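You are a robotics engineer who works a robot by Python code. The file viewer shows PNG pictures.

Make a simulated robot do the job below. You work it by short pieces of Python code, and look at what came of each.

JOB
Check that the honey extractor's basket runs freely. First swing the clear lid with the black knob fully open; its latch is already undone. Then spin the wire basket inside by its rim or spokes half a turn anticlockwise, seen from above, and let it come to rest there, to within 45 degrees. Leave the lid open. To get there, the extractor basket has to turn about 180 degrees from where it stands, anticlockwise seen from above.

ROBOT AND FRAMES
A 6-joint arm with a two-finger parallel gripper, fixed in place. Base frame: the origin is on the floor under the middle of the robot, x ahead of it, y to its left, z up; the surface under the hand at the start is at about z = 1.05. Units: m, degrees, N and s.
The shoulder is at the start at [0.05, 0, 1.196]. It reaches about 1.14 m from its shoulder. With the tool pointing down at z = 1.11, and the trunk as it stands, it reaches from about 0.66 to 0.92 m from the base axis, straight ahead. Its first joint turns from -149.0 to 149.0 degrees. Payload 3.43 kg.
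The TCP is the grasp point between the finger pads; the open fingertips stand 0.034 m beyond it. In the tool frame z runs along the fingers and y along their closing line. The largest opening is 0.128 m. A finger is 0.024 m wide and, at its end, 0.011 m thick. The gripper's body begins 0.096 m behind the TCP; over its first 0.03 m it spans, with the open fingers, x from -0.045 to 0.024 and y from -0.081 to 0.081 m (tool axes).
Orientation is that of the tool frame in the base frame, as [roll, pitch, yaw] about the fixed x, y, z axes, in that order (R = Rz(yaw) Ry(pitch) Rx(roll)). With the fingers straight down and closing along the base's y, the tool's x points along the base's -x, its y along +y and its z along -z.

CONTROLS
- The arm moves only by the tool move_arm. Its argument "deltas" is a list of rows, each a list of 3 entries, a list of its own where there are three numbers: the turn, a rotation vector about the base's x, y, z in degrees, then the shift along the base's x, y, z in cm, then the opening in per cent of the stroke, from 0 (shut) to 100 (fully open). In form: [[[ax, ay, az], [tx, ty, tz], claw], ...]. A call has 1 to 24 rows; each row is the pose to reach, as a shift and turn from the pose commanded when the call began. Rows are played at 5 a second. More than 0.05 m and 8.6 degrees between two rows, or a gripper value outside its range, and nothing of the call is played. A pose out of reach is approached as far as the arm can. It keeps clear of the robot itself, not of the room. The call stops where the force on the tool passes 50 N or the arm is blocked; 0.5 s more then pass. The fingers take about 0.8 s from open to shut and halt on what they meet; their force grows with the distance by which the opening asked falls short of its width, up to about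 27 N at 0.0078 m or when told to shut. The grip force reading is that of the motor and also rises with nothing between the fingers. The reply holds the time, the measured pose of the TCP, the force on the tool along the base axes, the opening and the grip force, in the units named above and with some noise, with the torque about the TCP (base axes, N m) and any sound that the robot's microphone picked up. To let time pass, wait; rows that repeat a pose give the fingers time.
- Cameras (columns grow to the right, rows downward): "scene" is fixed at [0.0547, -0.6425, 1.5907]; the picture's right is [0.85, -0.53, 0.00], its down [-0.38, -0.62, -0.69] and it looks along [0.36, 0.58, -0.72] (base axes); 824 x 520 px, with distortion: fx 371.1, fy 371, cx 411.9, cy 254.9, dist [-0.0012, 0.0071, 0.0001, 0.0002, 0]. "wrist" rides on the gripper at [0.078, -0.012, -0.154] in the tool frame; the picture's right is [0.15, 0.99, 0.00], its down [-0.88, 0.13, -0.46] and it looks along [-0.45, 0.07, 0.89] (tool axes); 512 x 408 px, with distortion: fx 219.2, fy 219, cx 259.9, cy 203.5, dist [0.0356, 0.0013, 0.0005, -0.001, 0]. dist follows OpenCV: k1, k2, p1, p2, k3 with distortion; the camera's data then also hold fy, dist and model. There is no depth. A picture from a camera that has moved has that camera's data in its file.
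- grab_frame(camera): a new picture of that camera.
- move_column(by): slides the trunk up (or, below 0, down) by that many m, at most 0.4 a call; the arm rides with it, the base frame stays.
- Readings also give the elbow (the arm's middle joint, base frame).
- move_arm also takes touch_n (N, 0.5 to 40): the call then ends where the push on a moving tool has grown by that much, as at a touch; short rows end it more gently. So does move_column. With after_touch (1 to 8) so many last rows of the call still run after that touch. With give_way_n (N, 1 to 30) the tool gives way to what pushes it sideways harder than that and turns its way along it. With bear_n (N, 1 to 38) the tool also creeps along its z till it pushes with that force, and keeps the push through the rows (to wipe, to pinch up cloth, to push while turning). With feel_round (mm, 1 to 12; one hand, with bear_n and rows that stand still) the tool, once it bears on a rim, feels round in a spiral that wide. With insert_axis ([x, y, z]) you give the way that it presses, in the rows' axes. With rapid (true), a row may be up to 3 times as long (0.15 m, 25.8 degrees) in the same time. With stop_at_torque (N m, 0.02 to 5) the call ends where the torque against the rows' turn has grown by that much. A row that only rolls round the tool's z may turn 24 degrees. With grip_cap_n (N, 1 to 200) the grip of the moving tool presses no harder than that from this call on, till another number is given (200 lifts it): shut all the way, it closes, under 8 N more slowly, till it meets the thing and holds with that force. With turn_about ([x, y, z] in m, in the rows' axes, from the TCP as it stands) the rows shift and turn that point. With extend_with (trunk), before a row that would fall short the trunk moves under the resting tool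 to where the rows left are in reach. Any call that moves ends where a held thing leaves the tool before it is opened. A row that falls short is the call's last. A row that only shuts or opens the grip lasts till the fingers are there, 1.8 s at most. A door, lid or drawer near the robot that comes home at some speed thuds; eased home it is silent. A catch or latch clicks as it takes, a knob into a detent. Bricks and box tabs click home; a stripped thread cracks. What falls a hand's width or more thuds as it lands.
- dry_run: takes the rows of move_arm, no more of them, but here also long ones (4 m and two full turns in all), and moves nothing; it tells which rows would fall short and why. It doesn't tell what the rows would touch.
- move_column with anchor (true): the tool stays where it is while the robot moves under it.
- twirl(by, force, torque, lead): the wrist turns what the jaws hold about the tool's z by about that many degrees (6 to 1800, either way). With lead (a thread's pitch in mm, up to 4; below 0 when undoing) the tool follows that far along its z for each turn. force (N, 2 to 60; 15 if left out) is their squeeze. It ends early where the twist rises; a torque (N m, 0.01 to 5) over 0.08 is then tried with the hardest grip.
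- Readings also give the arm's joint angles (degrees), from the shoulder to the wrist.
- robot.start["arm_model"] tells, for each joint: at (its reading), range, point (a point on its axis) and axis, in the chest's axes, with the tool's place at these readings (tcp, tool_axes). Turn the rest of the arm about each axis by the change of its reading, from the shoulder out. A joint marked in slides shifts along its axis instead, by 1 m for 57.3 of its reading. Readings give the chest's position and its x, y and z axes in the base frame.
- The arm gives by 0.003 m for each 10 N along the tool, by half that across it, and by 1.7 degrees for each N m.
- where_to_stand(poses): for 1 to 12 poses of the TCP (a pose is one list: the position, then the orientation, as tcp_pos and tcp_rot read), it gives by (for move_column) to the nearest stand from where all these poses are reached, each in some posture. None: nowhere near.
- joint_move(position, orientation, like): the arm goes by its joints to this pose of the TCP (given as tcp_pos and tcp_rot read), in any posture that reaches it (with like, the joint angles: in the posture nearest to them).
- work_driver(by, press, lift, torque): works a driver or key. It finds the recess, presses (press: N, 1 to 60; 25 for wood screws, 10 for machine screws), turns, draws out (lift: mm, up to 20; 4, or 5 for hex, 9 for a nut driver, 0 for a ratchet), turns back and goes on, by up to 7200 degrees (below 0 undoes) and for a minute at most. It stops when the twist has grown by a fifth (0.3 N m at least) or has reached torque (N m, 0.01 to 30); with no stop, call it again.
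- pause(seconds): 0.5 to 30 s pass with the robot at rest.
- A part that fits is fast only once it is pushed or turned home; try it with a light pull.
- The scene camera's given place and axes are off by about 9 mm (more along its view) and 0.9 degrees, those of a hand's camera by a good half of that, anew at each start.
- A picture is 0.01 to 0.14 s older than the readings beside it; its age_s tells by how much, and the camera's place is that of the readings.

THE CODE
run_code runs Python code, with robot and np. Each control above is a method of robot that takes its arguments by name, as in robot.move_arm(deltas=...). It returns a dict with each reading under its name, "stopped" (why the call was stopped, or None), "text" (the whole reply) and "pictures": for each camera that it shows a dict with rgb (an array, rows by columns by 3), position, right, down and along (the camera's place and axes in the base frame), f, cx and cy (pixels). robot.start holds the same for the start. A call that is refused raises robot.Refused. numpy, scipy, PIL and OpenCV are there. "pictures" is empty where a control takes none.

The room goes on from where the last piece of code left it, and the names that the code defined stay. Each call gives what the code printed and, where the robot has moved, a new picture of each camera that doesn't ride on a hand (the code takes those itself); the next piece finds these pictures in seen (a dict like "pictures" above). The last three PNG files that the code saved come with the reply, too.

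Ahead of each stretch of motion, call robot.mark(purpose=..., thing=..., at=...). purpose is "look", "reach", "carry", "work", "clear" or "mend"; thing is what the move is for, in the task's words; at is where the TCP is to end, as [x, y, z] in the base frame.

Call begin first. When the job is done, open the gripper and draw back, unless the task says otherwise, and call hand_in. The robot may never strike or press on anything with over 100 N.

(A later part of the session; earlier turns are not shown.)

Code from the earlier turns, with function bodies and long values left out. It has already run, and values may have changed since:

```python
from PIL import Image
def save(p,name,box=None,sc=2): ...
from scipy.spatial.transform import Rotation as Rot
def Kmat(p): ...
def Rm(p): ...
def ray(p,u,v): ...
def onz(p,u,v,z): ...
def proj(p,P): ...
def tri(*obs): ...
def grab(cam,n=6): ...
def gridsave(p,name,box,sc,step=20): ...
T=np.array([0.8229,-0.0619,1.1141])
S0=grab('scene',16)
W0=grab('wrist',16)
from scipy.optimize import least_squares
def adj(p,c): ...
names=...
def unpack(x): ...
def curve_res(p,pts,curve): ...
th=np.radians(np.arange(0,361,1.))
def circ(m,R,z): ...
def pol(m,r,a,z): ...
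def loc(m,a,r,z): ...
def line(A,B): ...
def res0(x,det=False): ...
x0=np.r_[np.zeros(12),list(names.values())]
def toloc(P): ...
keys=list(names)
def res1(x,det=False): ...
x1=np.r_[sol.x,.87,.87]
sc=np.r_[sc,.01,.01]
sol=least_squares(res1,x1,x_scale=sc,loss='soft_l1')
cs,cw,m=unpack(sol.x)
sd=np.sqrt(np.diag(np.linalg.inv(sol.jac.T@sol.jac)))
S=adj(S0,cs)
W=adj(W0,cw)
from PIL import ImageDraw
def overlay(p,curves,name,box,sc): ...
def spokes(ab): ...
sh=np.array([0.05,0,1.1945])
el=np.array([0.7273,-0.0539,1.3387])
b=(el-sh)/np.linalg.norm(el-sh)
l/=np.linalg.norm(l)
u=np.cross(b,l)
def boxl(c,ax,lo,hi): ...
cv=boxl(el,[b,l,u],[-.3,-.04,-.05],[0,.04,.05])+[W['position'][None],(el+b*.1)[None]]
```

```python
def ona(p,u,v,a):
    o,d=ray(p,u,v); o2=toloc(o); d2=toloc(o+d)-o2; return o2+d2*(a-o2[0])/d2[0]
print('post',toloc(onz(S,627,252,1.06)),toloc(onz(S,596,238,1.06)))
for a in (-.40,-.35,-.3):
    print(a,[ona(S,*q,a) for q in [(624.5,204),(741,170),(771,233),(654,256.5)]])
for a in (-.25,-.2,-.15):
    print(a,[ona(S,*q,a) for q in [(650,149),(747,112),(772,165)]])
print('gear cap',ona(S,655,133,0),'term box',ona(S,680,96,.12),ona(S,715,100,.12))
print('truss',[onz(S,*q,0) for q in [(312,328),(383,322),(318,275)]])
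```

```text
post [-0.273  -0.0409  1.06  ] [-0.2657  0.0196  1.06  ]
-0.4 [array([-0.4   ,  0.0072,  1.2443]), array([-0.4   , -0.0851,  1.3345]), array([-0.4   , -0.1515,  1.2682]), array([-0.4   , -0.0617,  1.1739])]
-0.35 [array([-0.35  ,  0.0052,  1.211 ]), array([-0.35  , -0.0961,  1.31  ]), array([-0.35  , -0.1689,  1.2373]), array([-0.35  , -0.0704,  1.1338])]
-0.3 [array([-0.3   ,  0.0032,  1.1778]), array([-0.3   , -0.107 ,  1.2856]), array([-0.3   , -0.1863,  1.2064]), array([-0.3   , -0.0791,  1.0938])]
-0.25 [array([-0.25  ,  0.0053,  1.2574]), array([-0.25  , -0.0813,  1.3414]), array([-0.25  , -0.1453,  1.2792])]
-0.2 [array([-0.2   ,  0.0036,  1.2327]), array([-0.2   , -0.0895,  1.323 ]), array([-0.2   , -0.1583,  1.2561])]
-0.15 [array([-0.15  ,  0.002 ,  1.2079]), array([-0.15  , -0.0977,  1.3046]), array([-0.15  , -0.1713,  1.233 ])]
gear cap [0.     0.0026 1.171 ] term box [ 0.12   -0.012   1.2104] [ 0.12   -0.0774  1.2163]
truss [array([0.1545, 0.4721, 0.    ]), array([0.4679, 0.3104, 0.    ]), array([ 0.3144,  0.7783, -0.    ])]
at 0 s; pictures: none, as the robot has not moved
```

```python
AX=lambda: np.array([np.cos(np.radians(m['psi'])),np.sin(np.radians(m['psi'])),0])
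R0=lambda: np.cross([0,0,1.],AX())
UP=np.array([0,0,1.])
HR,HZ=0.035,1.072
def boxpts(lo,hi,st=.012):
    g=[np.linspace(lo[i],hi[i],max(2,int((hi[i]-lo[i])/st)+2)) for i in range(3)]
    P=np.array(np.meshgrid(*g)).reshape(3,-1).T
    return P[(np.isclose(P,lo)|np.isclose(P,hi)).any(1)]
def cylpts(r,z0,z1):
    t=np.radians(np.arange(0,360,15)); return np.array([[r*np.cos(a),r*np.sin(a),z] for a in t for z in np.linspace(z0,z1,int(abs(z1-z0)/.012)+2)])
BODY=np.r_[boxpts([-.045,-.066,-.145],[.024,.066,-.096]),cylpts(.042,-.29,-.145)]
CAM=boxpts([.04,-.032,-.19],[.10,.008,-.145])
BOOM=boxpts([0,-.038,-.038],[.42,.038,.038]); BOOM2=boxpts([0.1,-.048,-.048],[.41,.048,.048]); FORE=cylpts(.043,0,.1)
def parts(P,R,w,zs):
    s=np.array([.05,0,zs]); wr=P-R[:,2]*.246; L=np.linalg.norm(wr-s); b=(wr-s)/L
    l=np.cross(UP,b); l/=np.linalg.norm(l); u=np.cross(b,l); B=np.c_[b,l,u]
    F=np.r_[boxpts([-.012,w/2,-.0],[.012,w/2+.011,.034],.008),boxpts([-.012,w/2,-.096],[.012,w/2+.017,0])]; F=np.r_[F,F*[1,-1,1]]
    d=dict(fing=P+F@R.T,body=P+BODY@R.T,cam=P+CAM@R.T,boom=np.r_[wr+(BOOM-[.52,0,0])@B.T,s+BOOM2@B.T,wr+(FORE[:,[2,0,1]]-[.1,0,0])@B.T])
    return d,L,np.degrees(np.arccos(b@R[:,2]))
def sdbox(Q,lo,hi):
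    q=np.abs(Q-(np.array(lo)+hi)/2)-(np.array(hi)-lo)/2
    return np.linalg.norm(np.maximum(q,0),axis=1)+np.minimum(q.max(1),0)
def env(Pw,lid):
    Q=toloc(Pw); c,s=np.cos(np.radians(lid)),np.sin(np.radians(lid)); dr=Q[:,1]-HR; dz=Q[:,2]-HZ
    rho=dr*c+dz*s+HR; n=-dr*s+dz*c+HZ-(m['zl']-.002)
    e=np.maximum(np.maximum(np.hypot(Q[:,0],rho)-m['Rl'],m['el']-rho),0)
    out={'lid':np.hypot(e,n)-.002}
    rr=np.hypot(Q[:,0],Q[:,1]); out['drum']=np.hypot(np.maximum(np.abs(rr-.378)-.01,0),np.maximum(Q[:,2]-1.047,0))
    out['bridge']=sdbox(Q,[-.41,-.05,1.01],[.41,.042,1.075])
    k=np.sqrt(.5); Qb=np.c_[Q[:,0],k*(-(Q[:,1]-.004)+(Q[:,2]-1.215)),k*(-(Q[:,1]-.004)-(Q[:,2]-1.215))]
    out['box']=sdbox(Qb,[-.36,0,-.015],[-.13,.145,.105])
    out['motor']=sdbox(Q,[-.07,-.11,1.06],[.28,.035,1.23])
    out['shaft']=rr-.03+np.maximum(Q[:,2]-1.05,0)
    return out
def check(P,R,w,zs,lid):
    d,L,pit=parts(P,R,w,zs); o={}
    for k,v in d.items():
        e={kk:vv.min() for kk,vv in env(v,lid).items()}; kk=min(e,key=e.get); o[k]=(kk,round(float(e[kk]),3))
        if k in('boom','body'): o[k+'_box']=round(float(e['box']),3)
    return round(float(L),3),round(float(pit)),o
KN=loc(m,m['ka'],m['kr'],m['kz'])
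def lidpose(lid,beta,phi,e=.02,K=None):
    K=KN if K is None else K
    h=np.cos(np.radians(beta))*AX()-np.sin(np.radians(beta))*R0()
    z=np.cos(np.radians(phi))*h-np.sin(np.radians(phi))*UP; y=np.cross(UP,h); x=np.cross(y,z)
    R=np.c_[x,y,z]; P=K-z*e
    G=Rot.from_rotvec(AX()*np.radians(lid)).as_matrix(); H=loc(m,0,HR,HZ)
    return H+G@(P-H),G@R
for beta in (20,28,35):
    print('beta',beta)
    for lid,phi in [(0,45),(0,40),(20,38),(40,32),(60,26),(90,25),(90,15),(100,20),(100,12),(105,15),(105,10),(110,10),(115,8)]:
        print(lid,phi,check(*lidpose(lid,beta,phi),.03,1.232,lid))
```

```text
beta 20
0 45 (0.534, 48, {'fing': ('lid', 0.005), 'body': ('lid', 0.089), 'body_box': 0.303, 'cam': ('lid', 0.073), 'boom': ('lid', 0.174), 'boom_box': 0.362})
0 40 (0.518, 41, {'fing': ('lid', 0.006), 'body': ('lid', 0.08), 'body_box': 0.305, 'cam': ('lid', 0.058), 'boom': ('lid', 0.16), 'boom_box': 0.366})
20 38 (0.562, 61, {'fing': ('lid', 0.006), 'body': ('lid', 0.076), 'body_box': 0.254, 'cam': ('lid', 0.052), 'boom': ('lid', 0.15), 'boom_box': 0.314})
40 32 (0.625, 71, {'fing': ('lid', 0.006), 'body': ('lid', 0.065), 'body_box': 0.205, 'cam': ('lid', 0.036), 'boom': ('lid', 0.119), 'boom_box': 0.268})
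60 26 (0.703, 78, {'fing': ('lid', 0.007), 'body': ('lid', 0.053), 'body_box': 0.16, 'cam': ('lid', 0.024), 'boom': ('lid', 0.081), 'boom_box': 0.217})
90 25 (0.86, 89, {'fing': ('lid', 0.007), 'body': ('box', 0.043), 'body_box': 0.043, 'cam': ('lid', 0.023), 'boom': ('lid', 0.033), 'boom_box': 0.094})
90 15 (0.819, 80, {'fing': ('lid', 0.008), 'body': ('lid', 0.031), 'body_box': 0.058, 'cam': ('lid', 0.012), 'boom': ('lid', 0.041), 'boom_box': 0.113})
100 20 (0.889, 88, {'fing': ('lid', 0.008), 'body': ('box', 0.024), 'body_box': 0.024, 'cam': ('lid', 0.017), 'boom': ('lid', 0.023), 'boom_box': 0.064})
100 12 (0.858, 81, {'fing': ('lid', 0.009), 'body': ('box', 0.023), 'body_box': 0.023, 'cam': ('lid', 0.01), 'boom': ('lid', 0.032), 'boom_box': 0.082})
105 15 (0.894, 85, {'fing': ('lid', 0.008), 'body': ('box', 0.019), 'body_box': 0.019, 'cam': ('lid', 0.012), 'boom': ('lid', 0.023), 'boom_box': 0.055})
105 10 (0.876, 81, {'fing': ('lid', 0.009), 'body': ('box', 0.019), 'body_box': 0.019, 'cam': ('lid', 0.009), 'boom': ('lid', 0.028), 'boom_box': 0.067})
110 10 (0.9, 82, {'fing': ('lid', 0.009), 'body': ('box', 0.016), 'body_box': 0.016, 'cam': ('lid', 0.009), 'boom': ('lid', 0.023), 'boom_box': 0.046})
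115 8 (0.916, 82, {'fing': ('lid', 0.01), 'body': ('box', 0.014), 'body_box': 0.014, 'cam': ('lid', 0.008), 'boom': ('lid', 0.02), 'boom_box': 0.031})
beta 28
0 45 (0.536, 49, {'fing': ('lid', 0.005), 'body': ('lid', 0.089), 'body_box': 0.312, 'cam': ('lid', 0.081), 'boom': ('lid', 0.179), 'boom_box': 0.385})
0 40 (0.519, 42, {'fing': ('lid', 0.006), 'body': ('lid', 0.08), 'body_box': 0.315, 'cam': ('lid', 0.069), 'boom': ('lid', 0.167), 'boom_box': 0.391})
20 38 (0.563, 61, {'fing': ('lid', 0.006), 'body': ('lid', 0.076), 'body_box': 0.264, 'cam': ('lid', 0.065), 'boom': ('lid', 0.159), 'boom_box': 0.34})
40 32 (0.628, 72, {'fing': ('lid', 0.006), 'body': ('lid', 0.065), 'body_box': 0.217, 'cam': ('lid', 0.052), 'boom': ('lid', 0.131), 'boom_box': 0.297})
60 26 (0.711, 80, {'fing': ('lid', 0.007), 'body': ('lid', 0.053), 'body_box': 0.173, 'cam': ('lid', 0.044), 'boom': ('lid', 0.098), 'boom_box': 0.246})
90 25 (0.876, 93, {'fing': ('lid', 0.007), 'body': ('lid', 0.051), 'body_box': 0.059, 'cam': ('lid', 0.043), 'boom': ('lid', 0.048), 'boom_box': 0.121})
90 15 (0.837, 84, {'fing': ('lid', 0.008), 'body': ('lid', 0.031), 'body_box': 0.072, 'cam': ('lid', 0.032), 'boom': ('lid', 0.059), 'boom_box': 0.143})
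100 20 (0.909, 92, {'fing': ('lid', 0.008), 'body': ('box', 0.039), 'body_box': 0.039, 'cam': ('lid', 0.037), 'boom': ('lid', 0.038), 'boom_box': 0.089})
100 12 (0.88, 86, {'fing': ('lid', 0.009), 'body': ('lid', 0.024), 'body_box': 0.04, 'cam': ('lid', 0.03), 'boom': ('lid', 0.049), 'boom_box': 0.108})
105 15 (0.916, 90, {'fing': ('lid', 0.008), 'body': ('lid', 0.031), 'body_box': 0.035, 'cam': ('lid', 0.032), 'boom': ('lid', 0.038), 'boom_box': 0.079})
105 10 (0.899, 86, {'fing': ('lid', 0.009), 'body': ('lid', 0.02), 'body_box': 0.035, 'cam': ('lid', 0.028), 'boom': ('lid', 0.046), 'boom_box': 0.091})
110 10 (0.924, 87, {'fing': ('lid', 0.009), 'body': ('lid', 0.02), 'body_box': 0.032, 'cam': ('lid', 0.028), 'boom': ('lid', 0.039), 'boom_box': 0.07})
115 8 (0.942, 87, {'fing': ('lid', 0.01), 'body': ('lid', 0.016), 'body_box': 0.03, 'cam': ('lid', 0.027), 'boom': ('lid', 0.036), 'boom_box': 0.053})
beta 35
0 45 (0.541, 51, {'fing': ('lid', 0.005), 'body': ('lid', 0.089), 'body_box': 0.32, 'cam': ('lid', 0.091), 'boom': ('lid', 0.183), 'boom_box': 0.404})
0 40 (0.525, 45, {'fing': ('lid', 0.006), 'body': ('lid', 0.08), 'body_box': 0.324, 'cam': ('lid', 0.081), 'boom': ('lid', 0.173), 'boom_box': 0.412})
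20 38 (0.568, 62, {'fing': ('lid', 0.006), 'body': ('lid', 0.076), 'body_box': 0.274, 'cam': ('lid', 0.077), 'boom': ('lid', 0.166), 'boom_box': 0.361})
40 32 (0.634, 74, {'fing': ('lid', 0.006), 'body': ('lid', 0.065), 'body_box': 0.228, 'cam': ('lid', 0.068), 'boom': ('lid', 0.141), 'boom_box': 0.32})
60 26 (0.721, 82, {'fing': ('lid', 0.007), 'body': ('lid', 0.053), 'body_box': 0.185, 'cam': ('lid', 0.06), 'boom': ('lid', 0.111), 'boom_box': 0.27})
90 25 (0.892, 96, {'fing': ('lid', 0.007), 'body': ('lid', 0.051), 'body_box': 0.072, 'cam': ('lid', 0.059), 'boom': ('lid', 0.059), 'boom_box': 0.14})
90 15 (0.855, 88, {'fing': ('lid', 0.008), 'body': ('lid', 0.031), 'body_box': 0.083, 'cam': ('lid', 0.048), 'boom': ('lid', 0.073), 'boom_box': 0.166})
100 20 (0.928, 96, {'fing': ('lid', 0.008), 'body': ('lid', 0.041), 'body_box': 0.052, 'cam': ('lid', 0.053), 'boom': ('lid', 0.049), 'boom_box': 0.108})
100 12 (0.9, 90, {'fing': ('lid', 0.009), 'body': ('lid', 0.024), 'body_box': 0.053, 'cam': ('lid', 0.046), 'boom': ('lid', 0.063), 'boom_box': 0.128})
105 15 (0.937, 94, {'fing': ('lid', 0.008), 'body': ('lid', 0.031), 'body_box': 0.048, 'cam': ('lid', 0.048), 'boom': ('lid', 0.05), 'boom_box': 0.098})
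105 10 (0.92, 90, {'fing': ('lid', 0.009), 'body': ('lid', 0.02), 'body_box': 0.048, 'cam': ('lid', 0.044), 'boom': ('lid', 0.059), 'boom_box': 0.111})
110 10 (0.947, 92, {'fing': ('lid', 0.009), 'body': ('lid', 0.02), 'body_box': 0.046, 'cam': ('lid', 0.044), 'boom': ('lid', 0.052), 'boom_box': 0.088})
115 8 (0.966, 93, {'fing': ('lid', 0.01), 'body': ('lid', 0.016), 'body_box': 0.046, 'cam': ('lid', 0.043), 'boom': ('lid', 0.048), 'boom_box': 0.069})
at 0 s; pictures: none, as the robot has not moved
```

```python
from scipy.spatial.transform import Slerp
def pose(r): return np.array(r['tcp_pos']),Rot.from_euler('xyz',r['tcp_rot'],degrees=True).as_matrix()
def rows(path,P0,Rr0): return [[np.degrees(Rot.from_matrix(R@Rr0.T).as_rotvec()).tolist(),((P-P0)*100).tolist(),float(np.clip(w/.128*100,0,100))] for P,R,w in path]
def slerp(Ra,Rb,t): return Rot.from_rotvec(Rot.from_matrix(Rb@Ra.T).as_rotvec()*t).as_matrix()@Ra
def ease(n,k=.6):
    t=np.arange(1,n+1)/n; return t-k*np.sin(2*np.pi*t)/(2*np.pi)
def show(r): print({k:r[k] for k in ('stopped','t','tcp_pos','tcp_rot','ft_force','moment','gripper_width','grasp_force','joint angles','trunk travel left (down, up)')})
BETA=23
Pg,Rg=lidpose(0,BETA,45,e=.02); Pp,_=lidpose(0,BETA,45,e=.07)
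robot.mark(purpose='reach',thing='black knob of the clear lid',at=Pg.tolist())
Pa=T+[0,0,.037]; Ra=np.diag([-1.,1,-1])
def mk(Pa,Ra): return [(Pa+(Pp-Pa)*t+np.array([-.012,0,.012])*np.sin(np.pi*t),slerp(Ra,Rg,t),.128+(.06-.128)*min(1,t*1.5)) for t in ease(10)]
pth=mk(Pa,Ra)
dk=[np.linalg.norm(parts(P,R,w,1.232)[0]['fing']-KN,axis=1).min() for P,R,w in pth]; Ls=[check(P,R,w,1.232,0)[0] for P,R,w in pth]
print(np.round(dk,3),Ls)
```

```text
[0.057 0.053 0.047 0.043 0.041 0.039 0.039 0.042 0.045 0.047] [0.778, 0.757, 0.724, 0.681, 0.633, 0.588, 0.552, 0.527, 0.512, 0.502]
at 0 s; pictures: none, as the robot has not moved
```

```python
Pp=Pg+[-.008,0,.038]
def mk(Pa,Ra): return [(Pa+(Pp-Pa)*t+np.array([0,0,.008])*np.sin(np.pi*t),slerp(Ra,Rg,t),.128+(.06-.128)*min(1,t*1.5)) for t in ease(10)]
pth=mk(Pa,Ra)
dk=[np.linalg.norm(parts(P,R,w,1.232)[0]['fing']-KN,axis=1).min() for P,R,w in pth]; Ls=[check(P,R,w,1.232,0)[0] for P,R,w in pth]
print(np.round(dk,3),Ls)
assert min(dk)>.028 and min(Ls)>.523
r=robot.move_column(by=.037); show(r)
Pc,Rc=pose(r); pth=mk(Pc,Rc); rw=rows(pth,Pc,Rc)
d=robot.dry_run(deltas=rw); print(d['text'])
```

```text
[0.059 0.056 0.052 0.046 0.04  0.034 0.03  0.031 0.034 0.036] [0.781, 0.763, 0.736, 0.7, 0.657, 0.616, 0.581, 0.556, 0.54, 0.53]
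{'stopped': None, 't': 1.1, 'tcp_pos': [0.8248, -0.0617, 1.1508], 'tcp_rot': [-180.0, 0.0, -180.0], 'ft_force': [-0.5, 0.2, 0.0], 'moment': [-0.05, 0.03, 0.03], 'gripper_width': 0.128, 'grasp_force': 0.1, 'joint angles': [4.6, 102.2, 0.0, 15.7, 0.0, -102.2, -4.6], 'trunk travel left (down, up)': [-0.708, 0.002]}
every row is in reach
at 1 s; pictures: scene
```

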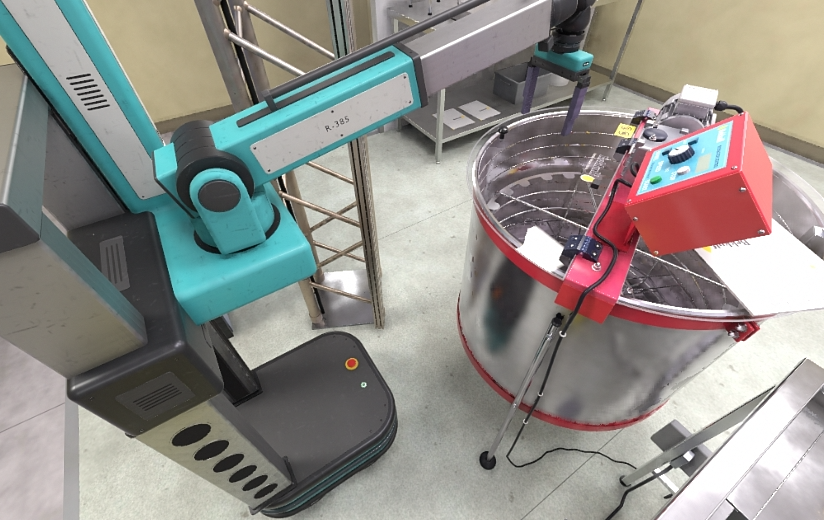

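```python
W1=grab('wrist',8); S1=grab('scene',8); T1=pose(r)
r=robot.move_arm(deltas=rw); show(r); CMD=(pth[-1][0],pth[-1][1]); print(CMD[0])
W2=grab('wrist',8); S2=grab('scene',8); T2=pose(r)
def knobc(K,R=.015): return np.c_[K[0]+R*np.cos(th[::15]),K[1]+R*np.sin(th[::15]),np.full(len(th[::15]),K[2])]
cv=[circ(m,m['Rr'],m['zr'])[::3],circ(m,m['Rl'],m['zl'])[::3],circ(m,m['Rb'],m['zb'])[::3],knobc(KN),line(loc(m,-.4,HR,HZ),loc(m,.4,HR,HZ))]+spokes(m['ab'])
overlay(adj(W2,cw),cv,'a.png',(0,0,512,320),2.8); gridsave(W2,'b.png',(180,110,340,230),8,10)
```

```text
{'stopped': None, 't': 3.5, 'tcp_pos': [0.7483, 0.0264, 1.1265], 'tcp_rot': [-180.0, 44.8, -178.8], 'ft_force': [-0.8, 0.1, -0.9], 'moment': [-0.03, -0.01, 0.01], 'gripper_width': 0.0604, 'grasp_force': 0.0, 'joint angles': [-2.5, 97.7, 0.0, 0.6, -1.2, -52.9, 1.7], 'trunk travel left (down, up)': [-0.708, 0.002]}
[0.7487 0.0271 1.1258]
at 3 s; pictures: scene, a.png, b.png
```

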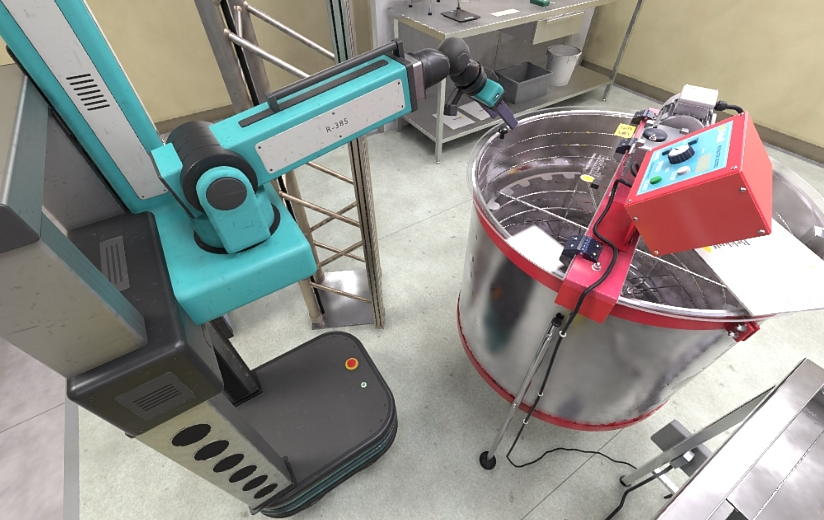

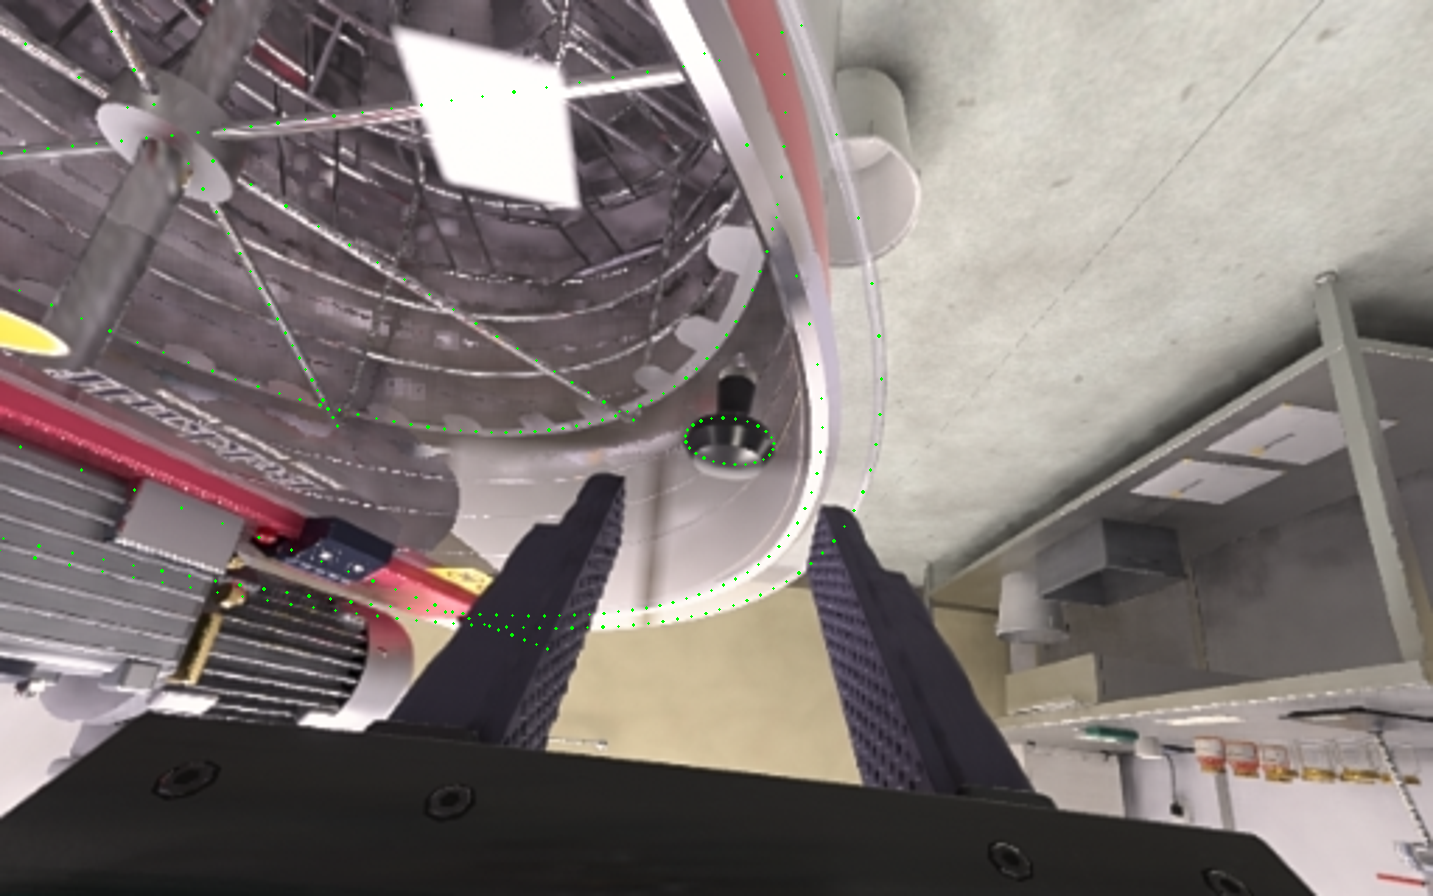

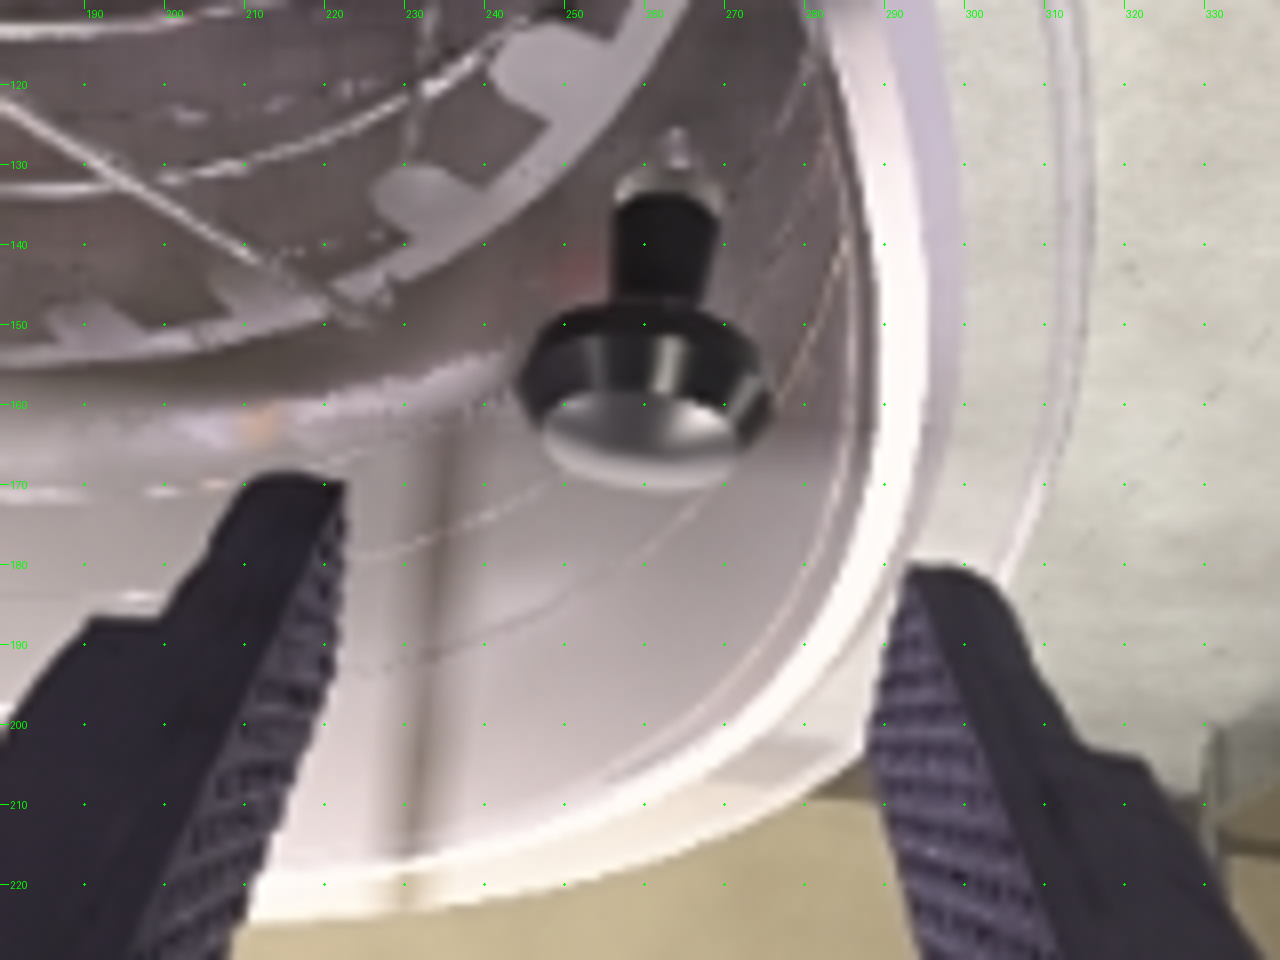

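```python
def onr(p,u,v,rr):
    o,d=ray(p,u,v); o2=toloc(o); d2=toloc(o+d)-o2; return o2+d2*(rr-o2[1])/d2[1]
W2a=adj(W2,cw)
print('pin',onr(W2a,94.5,191.5,.034),onr(W2a,94.5,191.5,.038))
Kt,e=tri((W2a,260,158),(W,369,142),(S,502.7,129.9)); print(Kt,e,KN)
pth=[(Pp+(Pg-Pp)*t,Rg,.06-.012*t) for t in ease(5)]
r=robot.move_arm(deltas=rows(pth,*CMD)); show(r); CMD=(Pg,Rg)
assert r['stopped'] is None and np.linalg.norm(r['ft_force'])<4
r=robot.move_arm(deltas=[[[0,0,0],[0,0,0],0]]); show(r)
W3=grab('wrist',6); gridsave(W3,'b.png',(180,120,340,240),7,10); gridsave(grab('scene',6),'a.png',(430,40,560,160),8,10)
```

```text
pin [0.0967 0.034  1.0703] [0.094  0.038  1.0715]
[0.7713 0.0272 1.0731] [0.0006, 0.0006, 0.0009] [0.7709 0.0274 1.0737]
{'stopped': None, 't': 4.8, 'tcp_pos': [0.7552, 0.0269, 1.0876], 'tcp_rot': [-180.0, 44.9, -178.9], 'ft_force': [-0.4, -0.5, -0.1], 'moment': [0.02, 0.04, -0.02], 'gripper_width': 0.0499, 'grasp_force': 0.0, 'joint angles': [-2.5, 93.5, 0.0, 0.7, -1.3, -48.5, 1.9], 'trunk travel left (down, up)': [-0.708, 0.002]}
{'stopped': None, 't': 5.8, 'tcp_pos': [0.7549, 0.027, 1.0876], 'tcp_rot': [-180.0, 44.9, -178.9], 'ft_force': [-0.2, -0.7, -0.6], 'moment': [-0.08, 0.03, -0.16], 'gripper_width': 0.0305, 'grasp_force': 27.0, 'joint angles': [-2.5, 93.5, 0.0, 0.7, -1.3, -48.5, 1.9], 'trunk travel left (down, up)': [-0.708, 0.002]}
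at 6 s; pictures: scene, b.png, a.png
```

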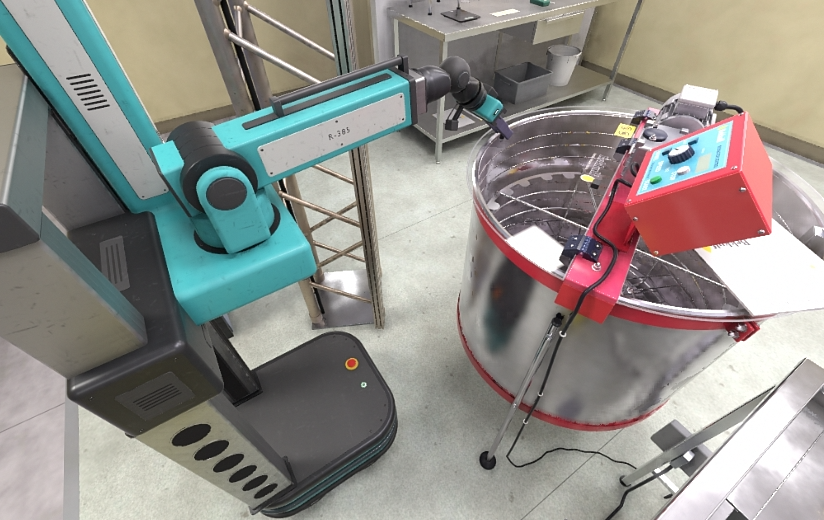

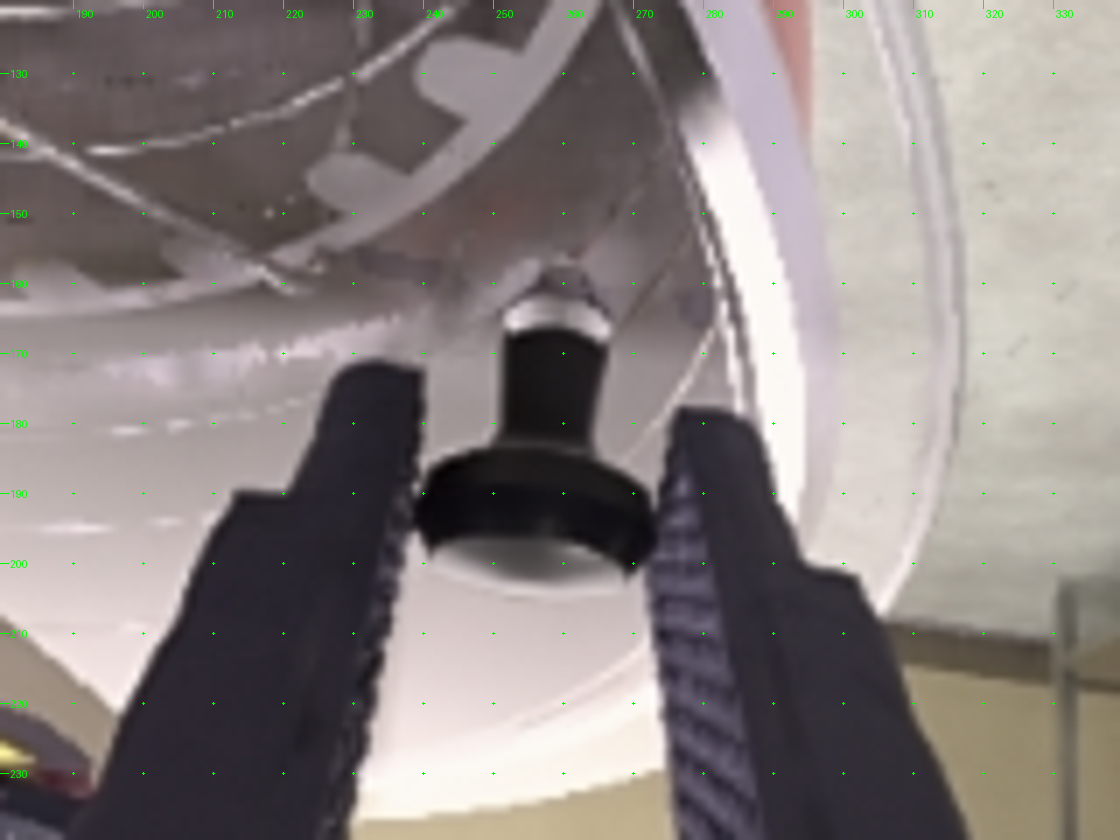

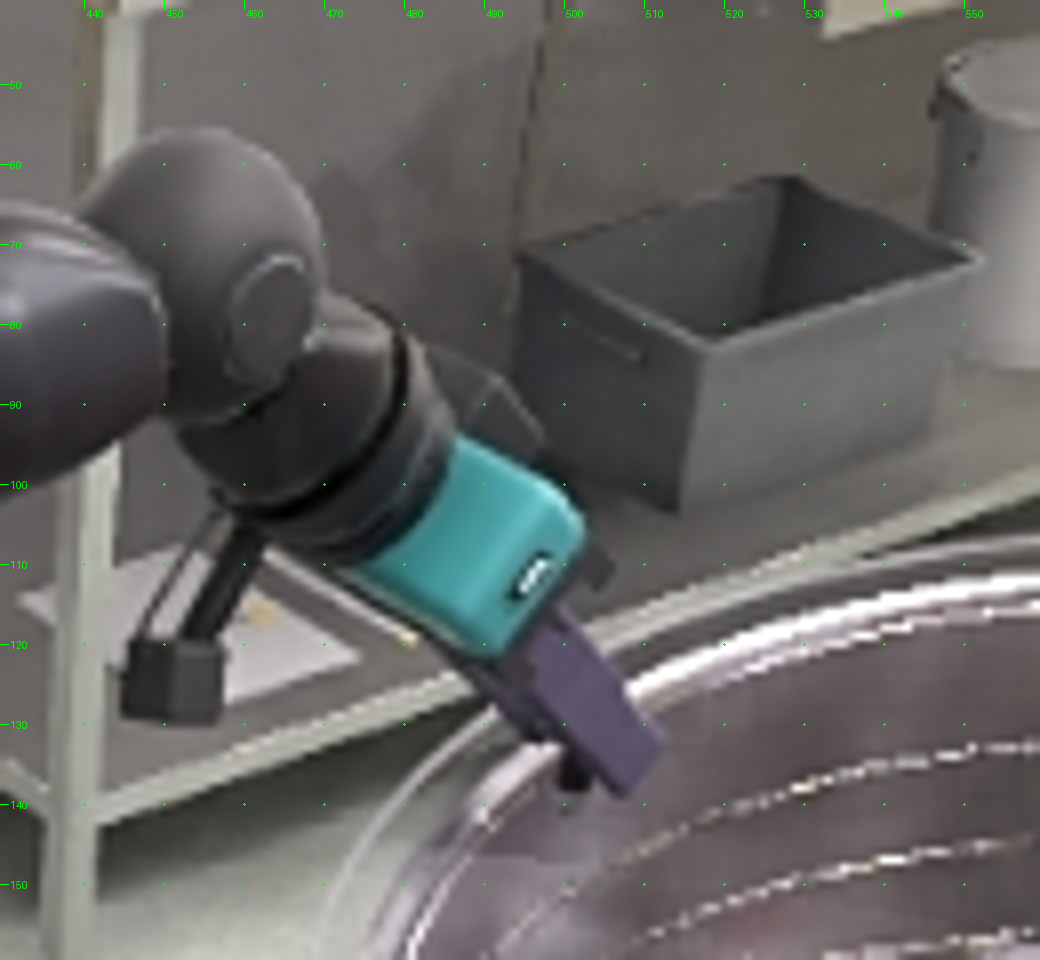

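```python
HR,HZ=.035,1.071
K0=np.array([.7711,.0271,1.0733]); CMD=(np.array([.7551,.027,1.0876]),Rg); kt=Rg.T@(K0-CMD[0]); print(kt)
PHI=lambda a: np.interp(a,[0,15,100,108],[45,43,13,9])
def lp(a,dr=0,da=0):
    Kp,R=lidpose(a,BETA,PHI(a),e=0,K=K0+R0()*dr+AX()*da); return Kp-R@kt,R
full=[(*lp(a),0) for a in np.linspace(5,108,22)]
print(robot.dry_run(deltas=rows(full,*CMD))['text'])
robot.mark(purpose='work',thing='clear lid with the black knob: swing it open',at=lp(100)[0].tolist())
ang=[1.5,4.5,9,14,19,24,29,33,35]
pth=[(*lp(a),0) for a in ang]
r=robot.move_arm(deltas=rows(pth,*CMD)); show(r); CMD=pth[-1][:2]
def lidstate(r):
    P,R=pose(r); q=toloc(P+R@kt); a=np.arctan2(q[2]-HZ,q[1]-HR); F=np.array(r['ft_force'])
    er=R0()*np.cos(a)+UP*np.sin(a); et=np.cross(AX(),er)
    print('lid',round(np.degrees(a)-np.degrees(np.arctan2(K0[2]-HZ,toloc(K0)[1]-HR)),1),'radius',round(np.hypot(q[2]-HZ,q[1]-HR),4),'a',round(q[0],4),'F ax/rad/tan',np.round([F@AX(),F@er,F@et],1))
lidstate(r)
W4=grab('wrist',4); save(W4,'b.png',(0,0,512,320),2.4)
```

```text
[-0.0012 -0.0002  0.0214]
every row is in reach
{'stopped': None, 't': 8.0, 'tcp_pos': [0.7796, -0.0325, 1.266], 'tcp_rot': [141.1, 31.5, 153.8], 'ft_force': [-4.1, 5.7, -5.0], 'moment': [0.3, 0.17, 0.21], 'gripper_width': 0.0305, 'grasp_force': 26.8, 'joint angles': [12.6, 108.8, 0.0, 5.6, 32.8, -72.6, 2.6], 'trunk travel left (down, up)': [-0.708, 0.002]}
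lid 34.7 radius 0.3156 a 0.0158 F ax/rad/tan [-1.4  2.8 -8. ]
at 8 s; pictures: scene, b.png
```

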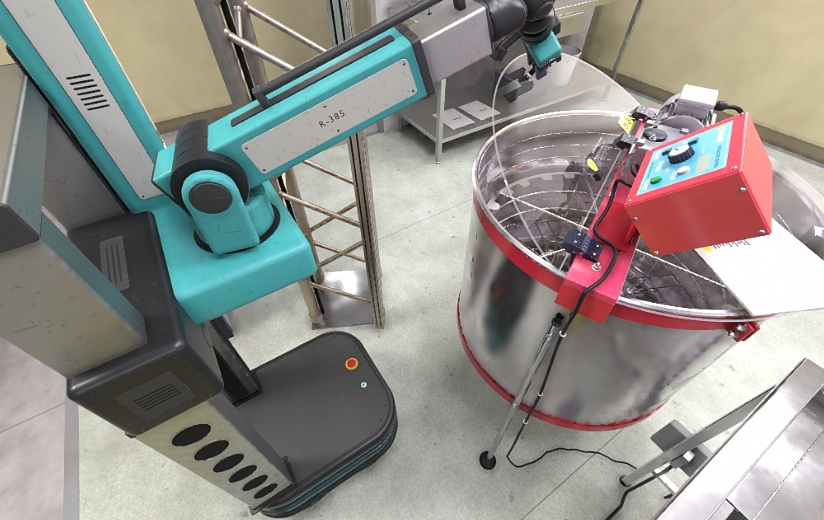

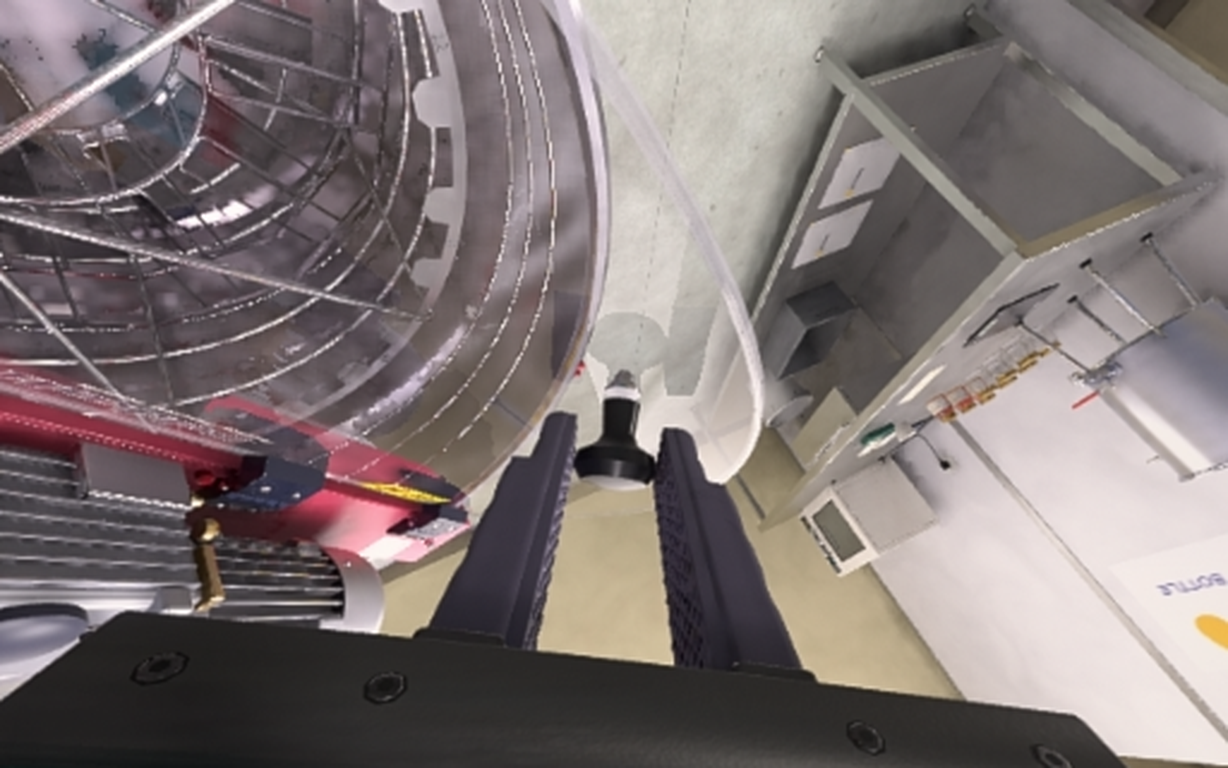

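```python
ang=[37,41,46,51,56,61,66,71,75,78,80]
pth=[(*lp(a,dr=np.interp(a,[35,80],[.0003,.001]),da=-.0003),0) for a in ang]
r=robot.move_arm(deltas=rows(pth,*CMD)); show(r); CMD=pth[-1][:2]; lidstate(r)
W5=grab('wrist',4); save(W5,'b.png',(0,0,512,320),2.6); S5=grab('scene',4); save(S5,'a.png',(460,0,824,300),3.5)
```

```text
{'stopped': None, 't': 10.6, 'tcp_pos': [0.8604, -0.2227, 1.3939], 'tcp_rot': [114.7, 1.0, 133.0], 'ft_force': [-2.1, 4.6, 0.7], 'moment': [0.41, 0.27, -0.02], 'gripper_width': 0.0305, 'grasp_force': 27.1, 'joint angles': [30.1, 109.6, 0.0, 15.7, 60.8, -83.3, 24.2], 'trunk travel left (down, up)': [-0.708, 0.002]}
lid 79.5 radius 0.3187 a 0.0146 F ax/rad/tan [-0.   1.6 -4.9]
at 11 s; pictures: scene, b.png, a.png
```

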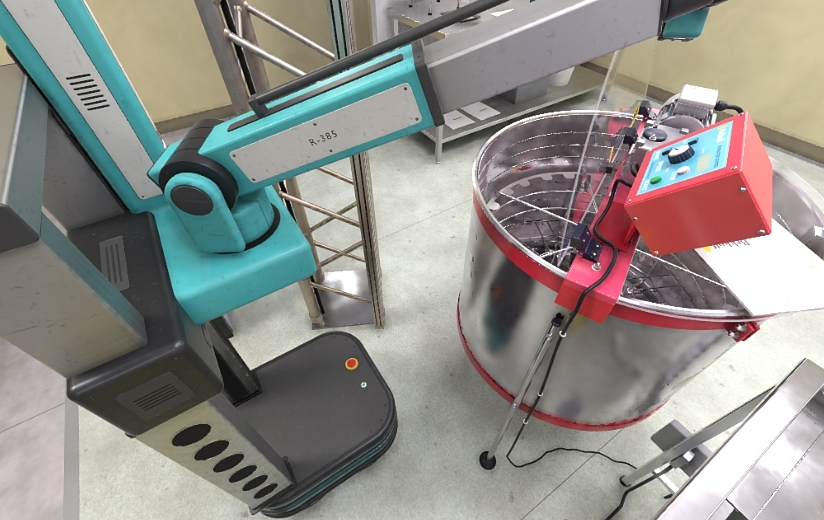

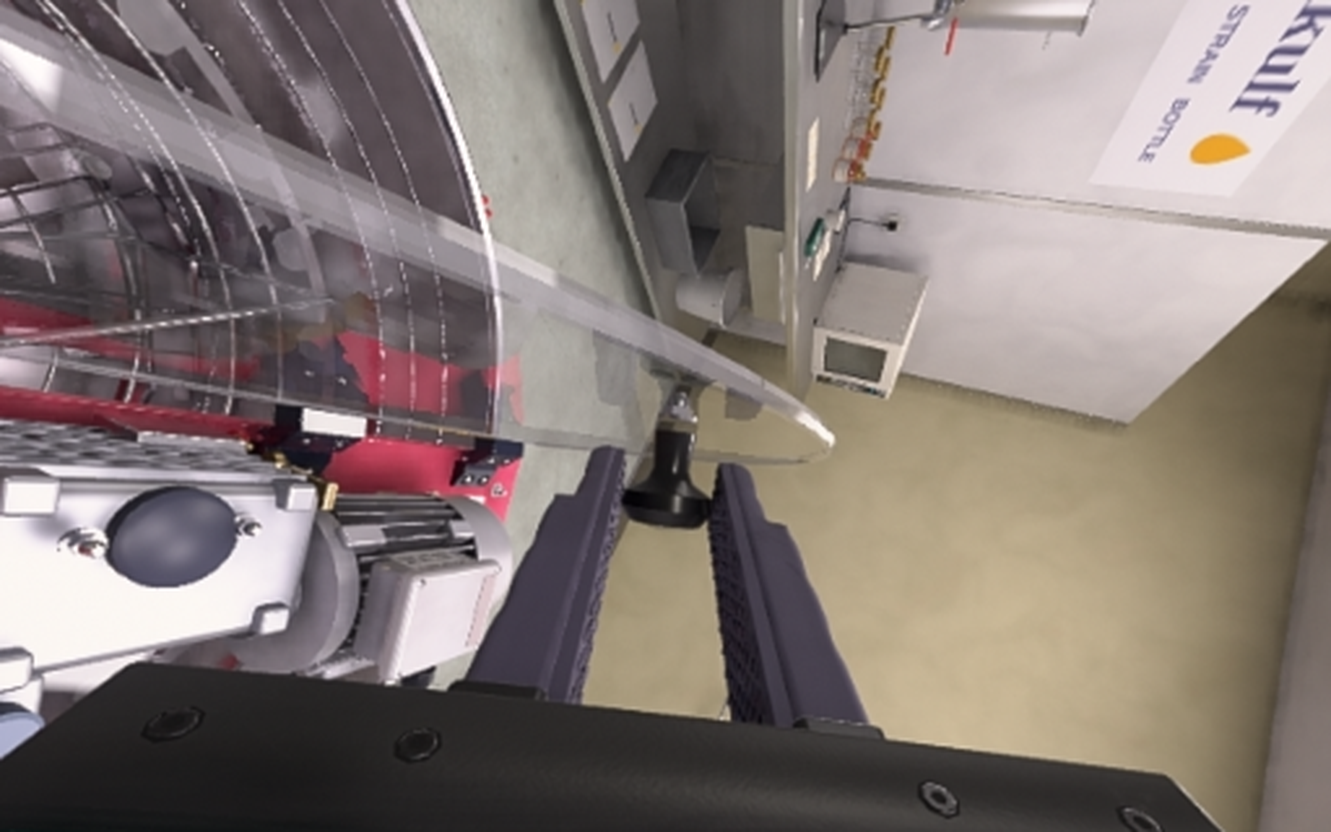

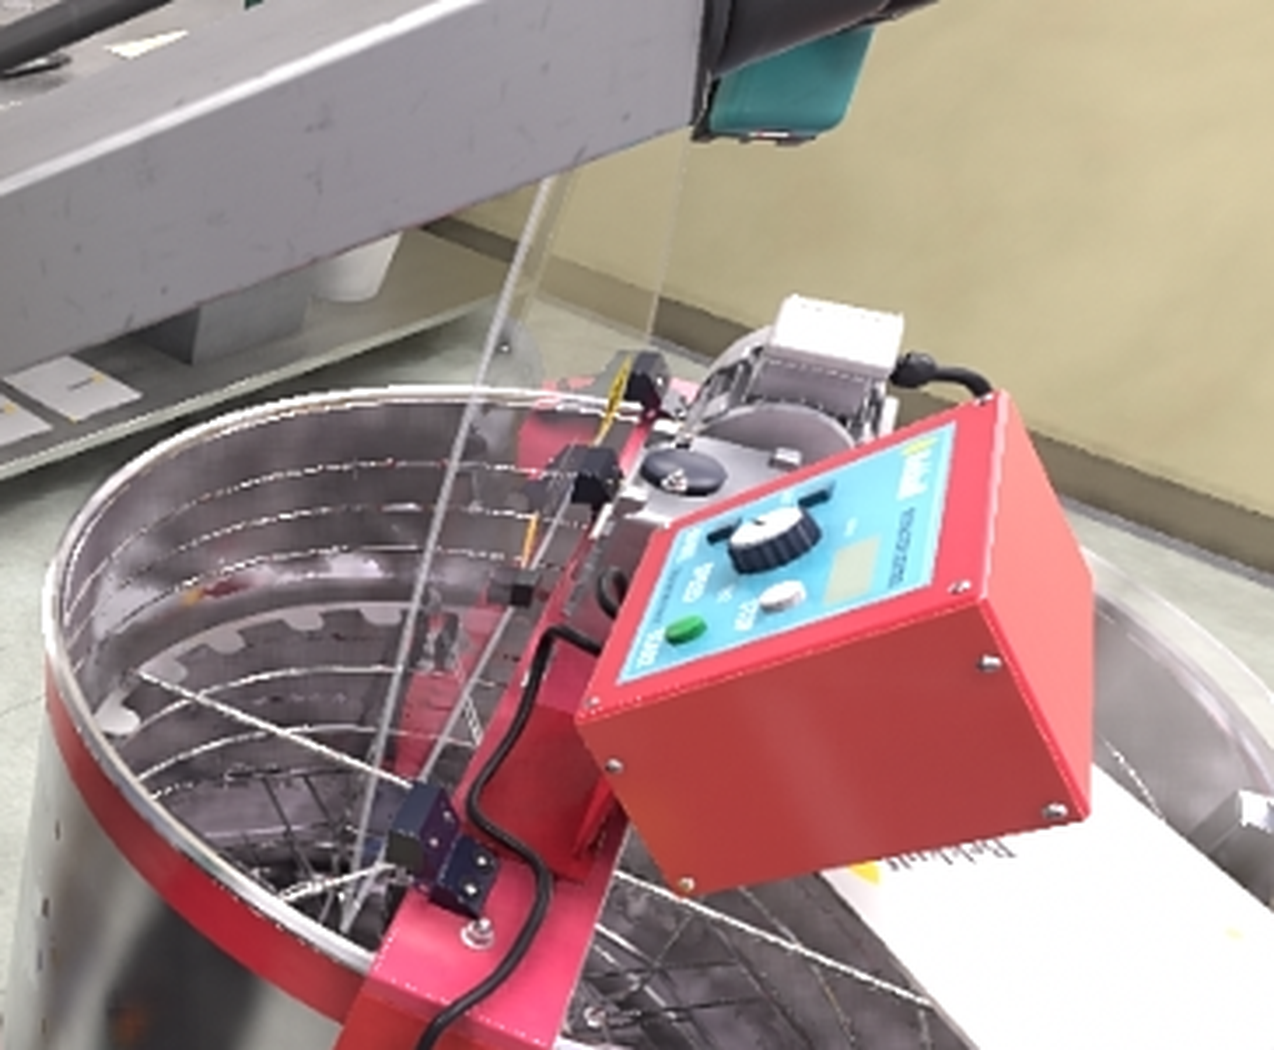

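```python
ang=np.arange(82,108.1,2)
pth=[(*lp(a,dr=np.interp(a,[80,108],[.001,.0013]),da=-.0003),0) for a in ang]
r=robot.move_arm(deltas=rows(pth,*CMD),touch_n=6); show(r); print(r['text']); lidstate(r)
W6=grab('wrist',4); save(W6,'b.png',(0,0,512,320),2.6); S6=grab('scene',4); save(S6,'a.png',(460,0,824,300),3.5)
```

```text
{'stopped': "stopped in row 12: the force on the tool changed by as much as was asked; the commanded pose now lies on the row's line, as far along as the tool got", 't': 16.1, 'tcp_pos': [0.9066, -0.3268, 1.3929], 'tcp_rot': [110.1, -15.7, 126.4], 'ft_force': [0.2, 3.6, 2.1], 'moment': [-0.19, -0.16, 0.13], 'gripper_width': 0.0305, 'grasp_force': 26.8, 'joint angles': [35.1, 106.2, 0.0, 20.2, 67.8, -83.8, 36.3], 'trunk travel left (down, up)': [-0.705, 0.005]}
t: 16.1
tcp_pos: [0.9066, -0.3268, 1.3929]
tcp_rot: [110.1, -15.7, 126.4]
ft_force: [0.2, 3.6, 2.1]
moment: [-0.19, -0.16, 0.13]
gripper_width: 0.0305
grasp_force: 26.8
joint angles: [35.1, 106.2, 0.0, 20.2, 67.8, -83.8, 36.3]
elbow: [0.6588, -0.4288, 1.4446]
joints allow a turn about the tool's z of: [130.0, -210.0]
trunk travel left (down, up): [-0.705, 0.005]
chest position: [-0.0006, 0.0002, 1.229]
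chest axes: [[1.0, 0.0, 0.0003], [0.0, 1.0, -0.0004], [-0.0003, 0.0004, 1.0]]
stopped in row 12: the force on the tool changed by as much as was asked; the commanded pose now lies on the row's line, as far along as the tool got
lid 100.1 radius 0.3197 a 0.0151 F ax/rad/tan [ 1.6  1.5 -3.5]
at 16 s; pictures: scene, b.png, a.png
```

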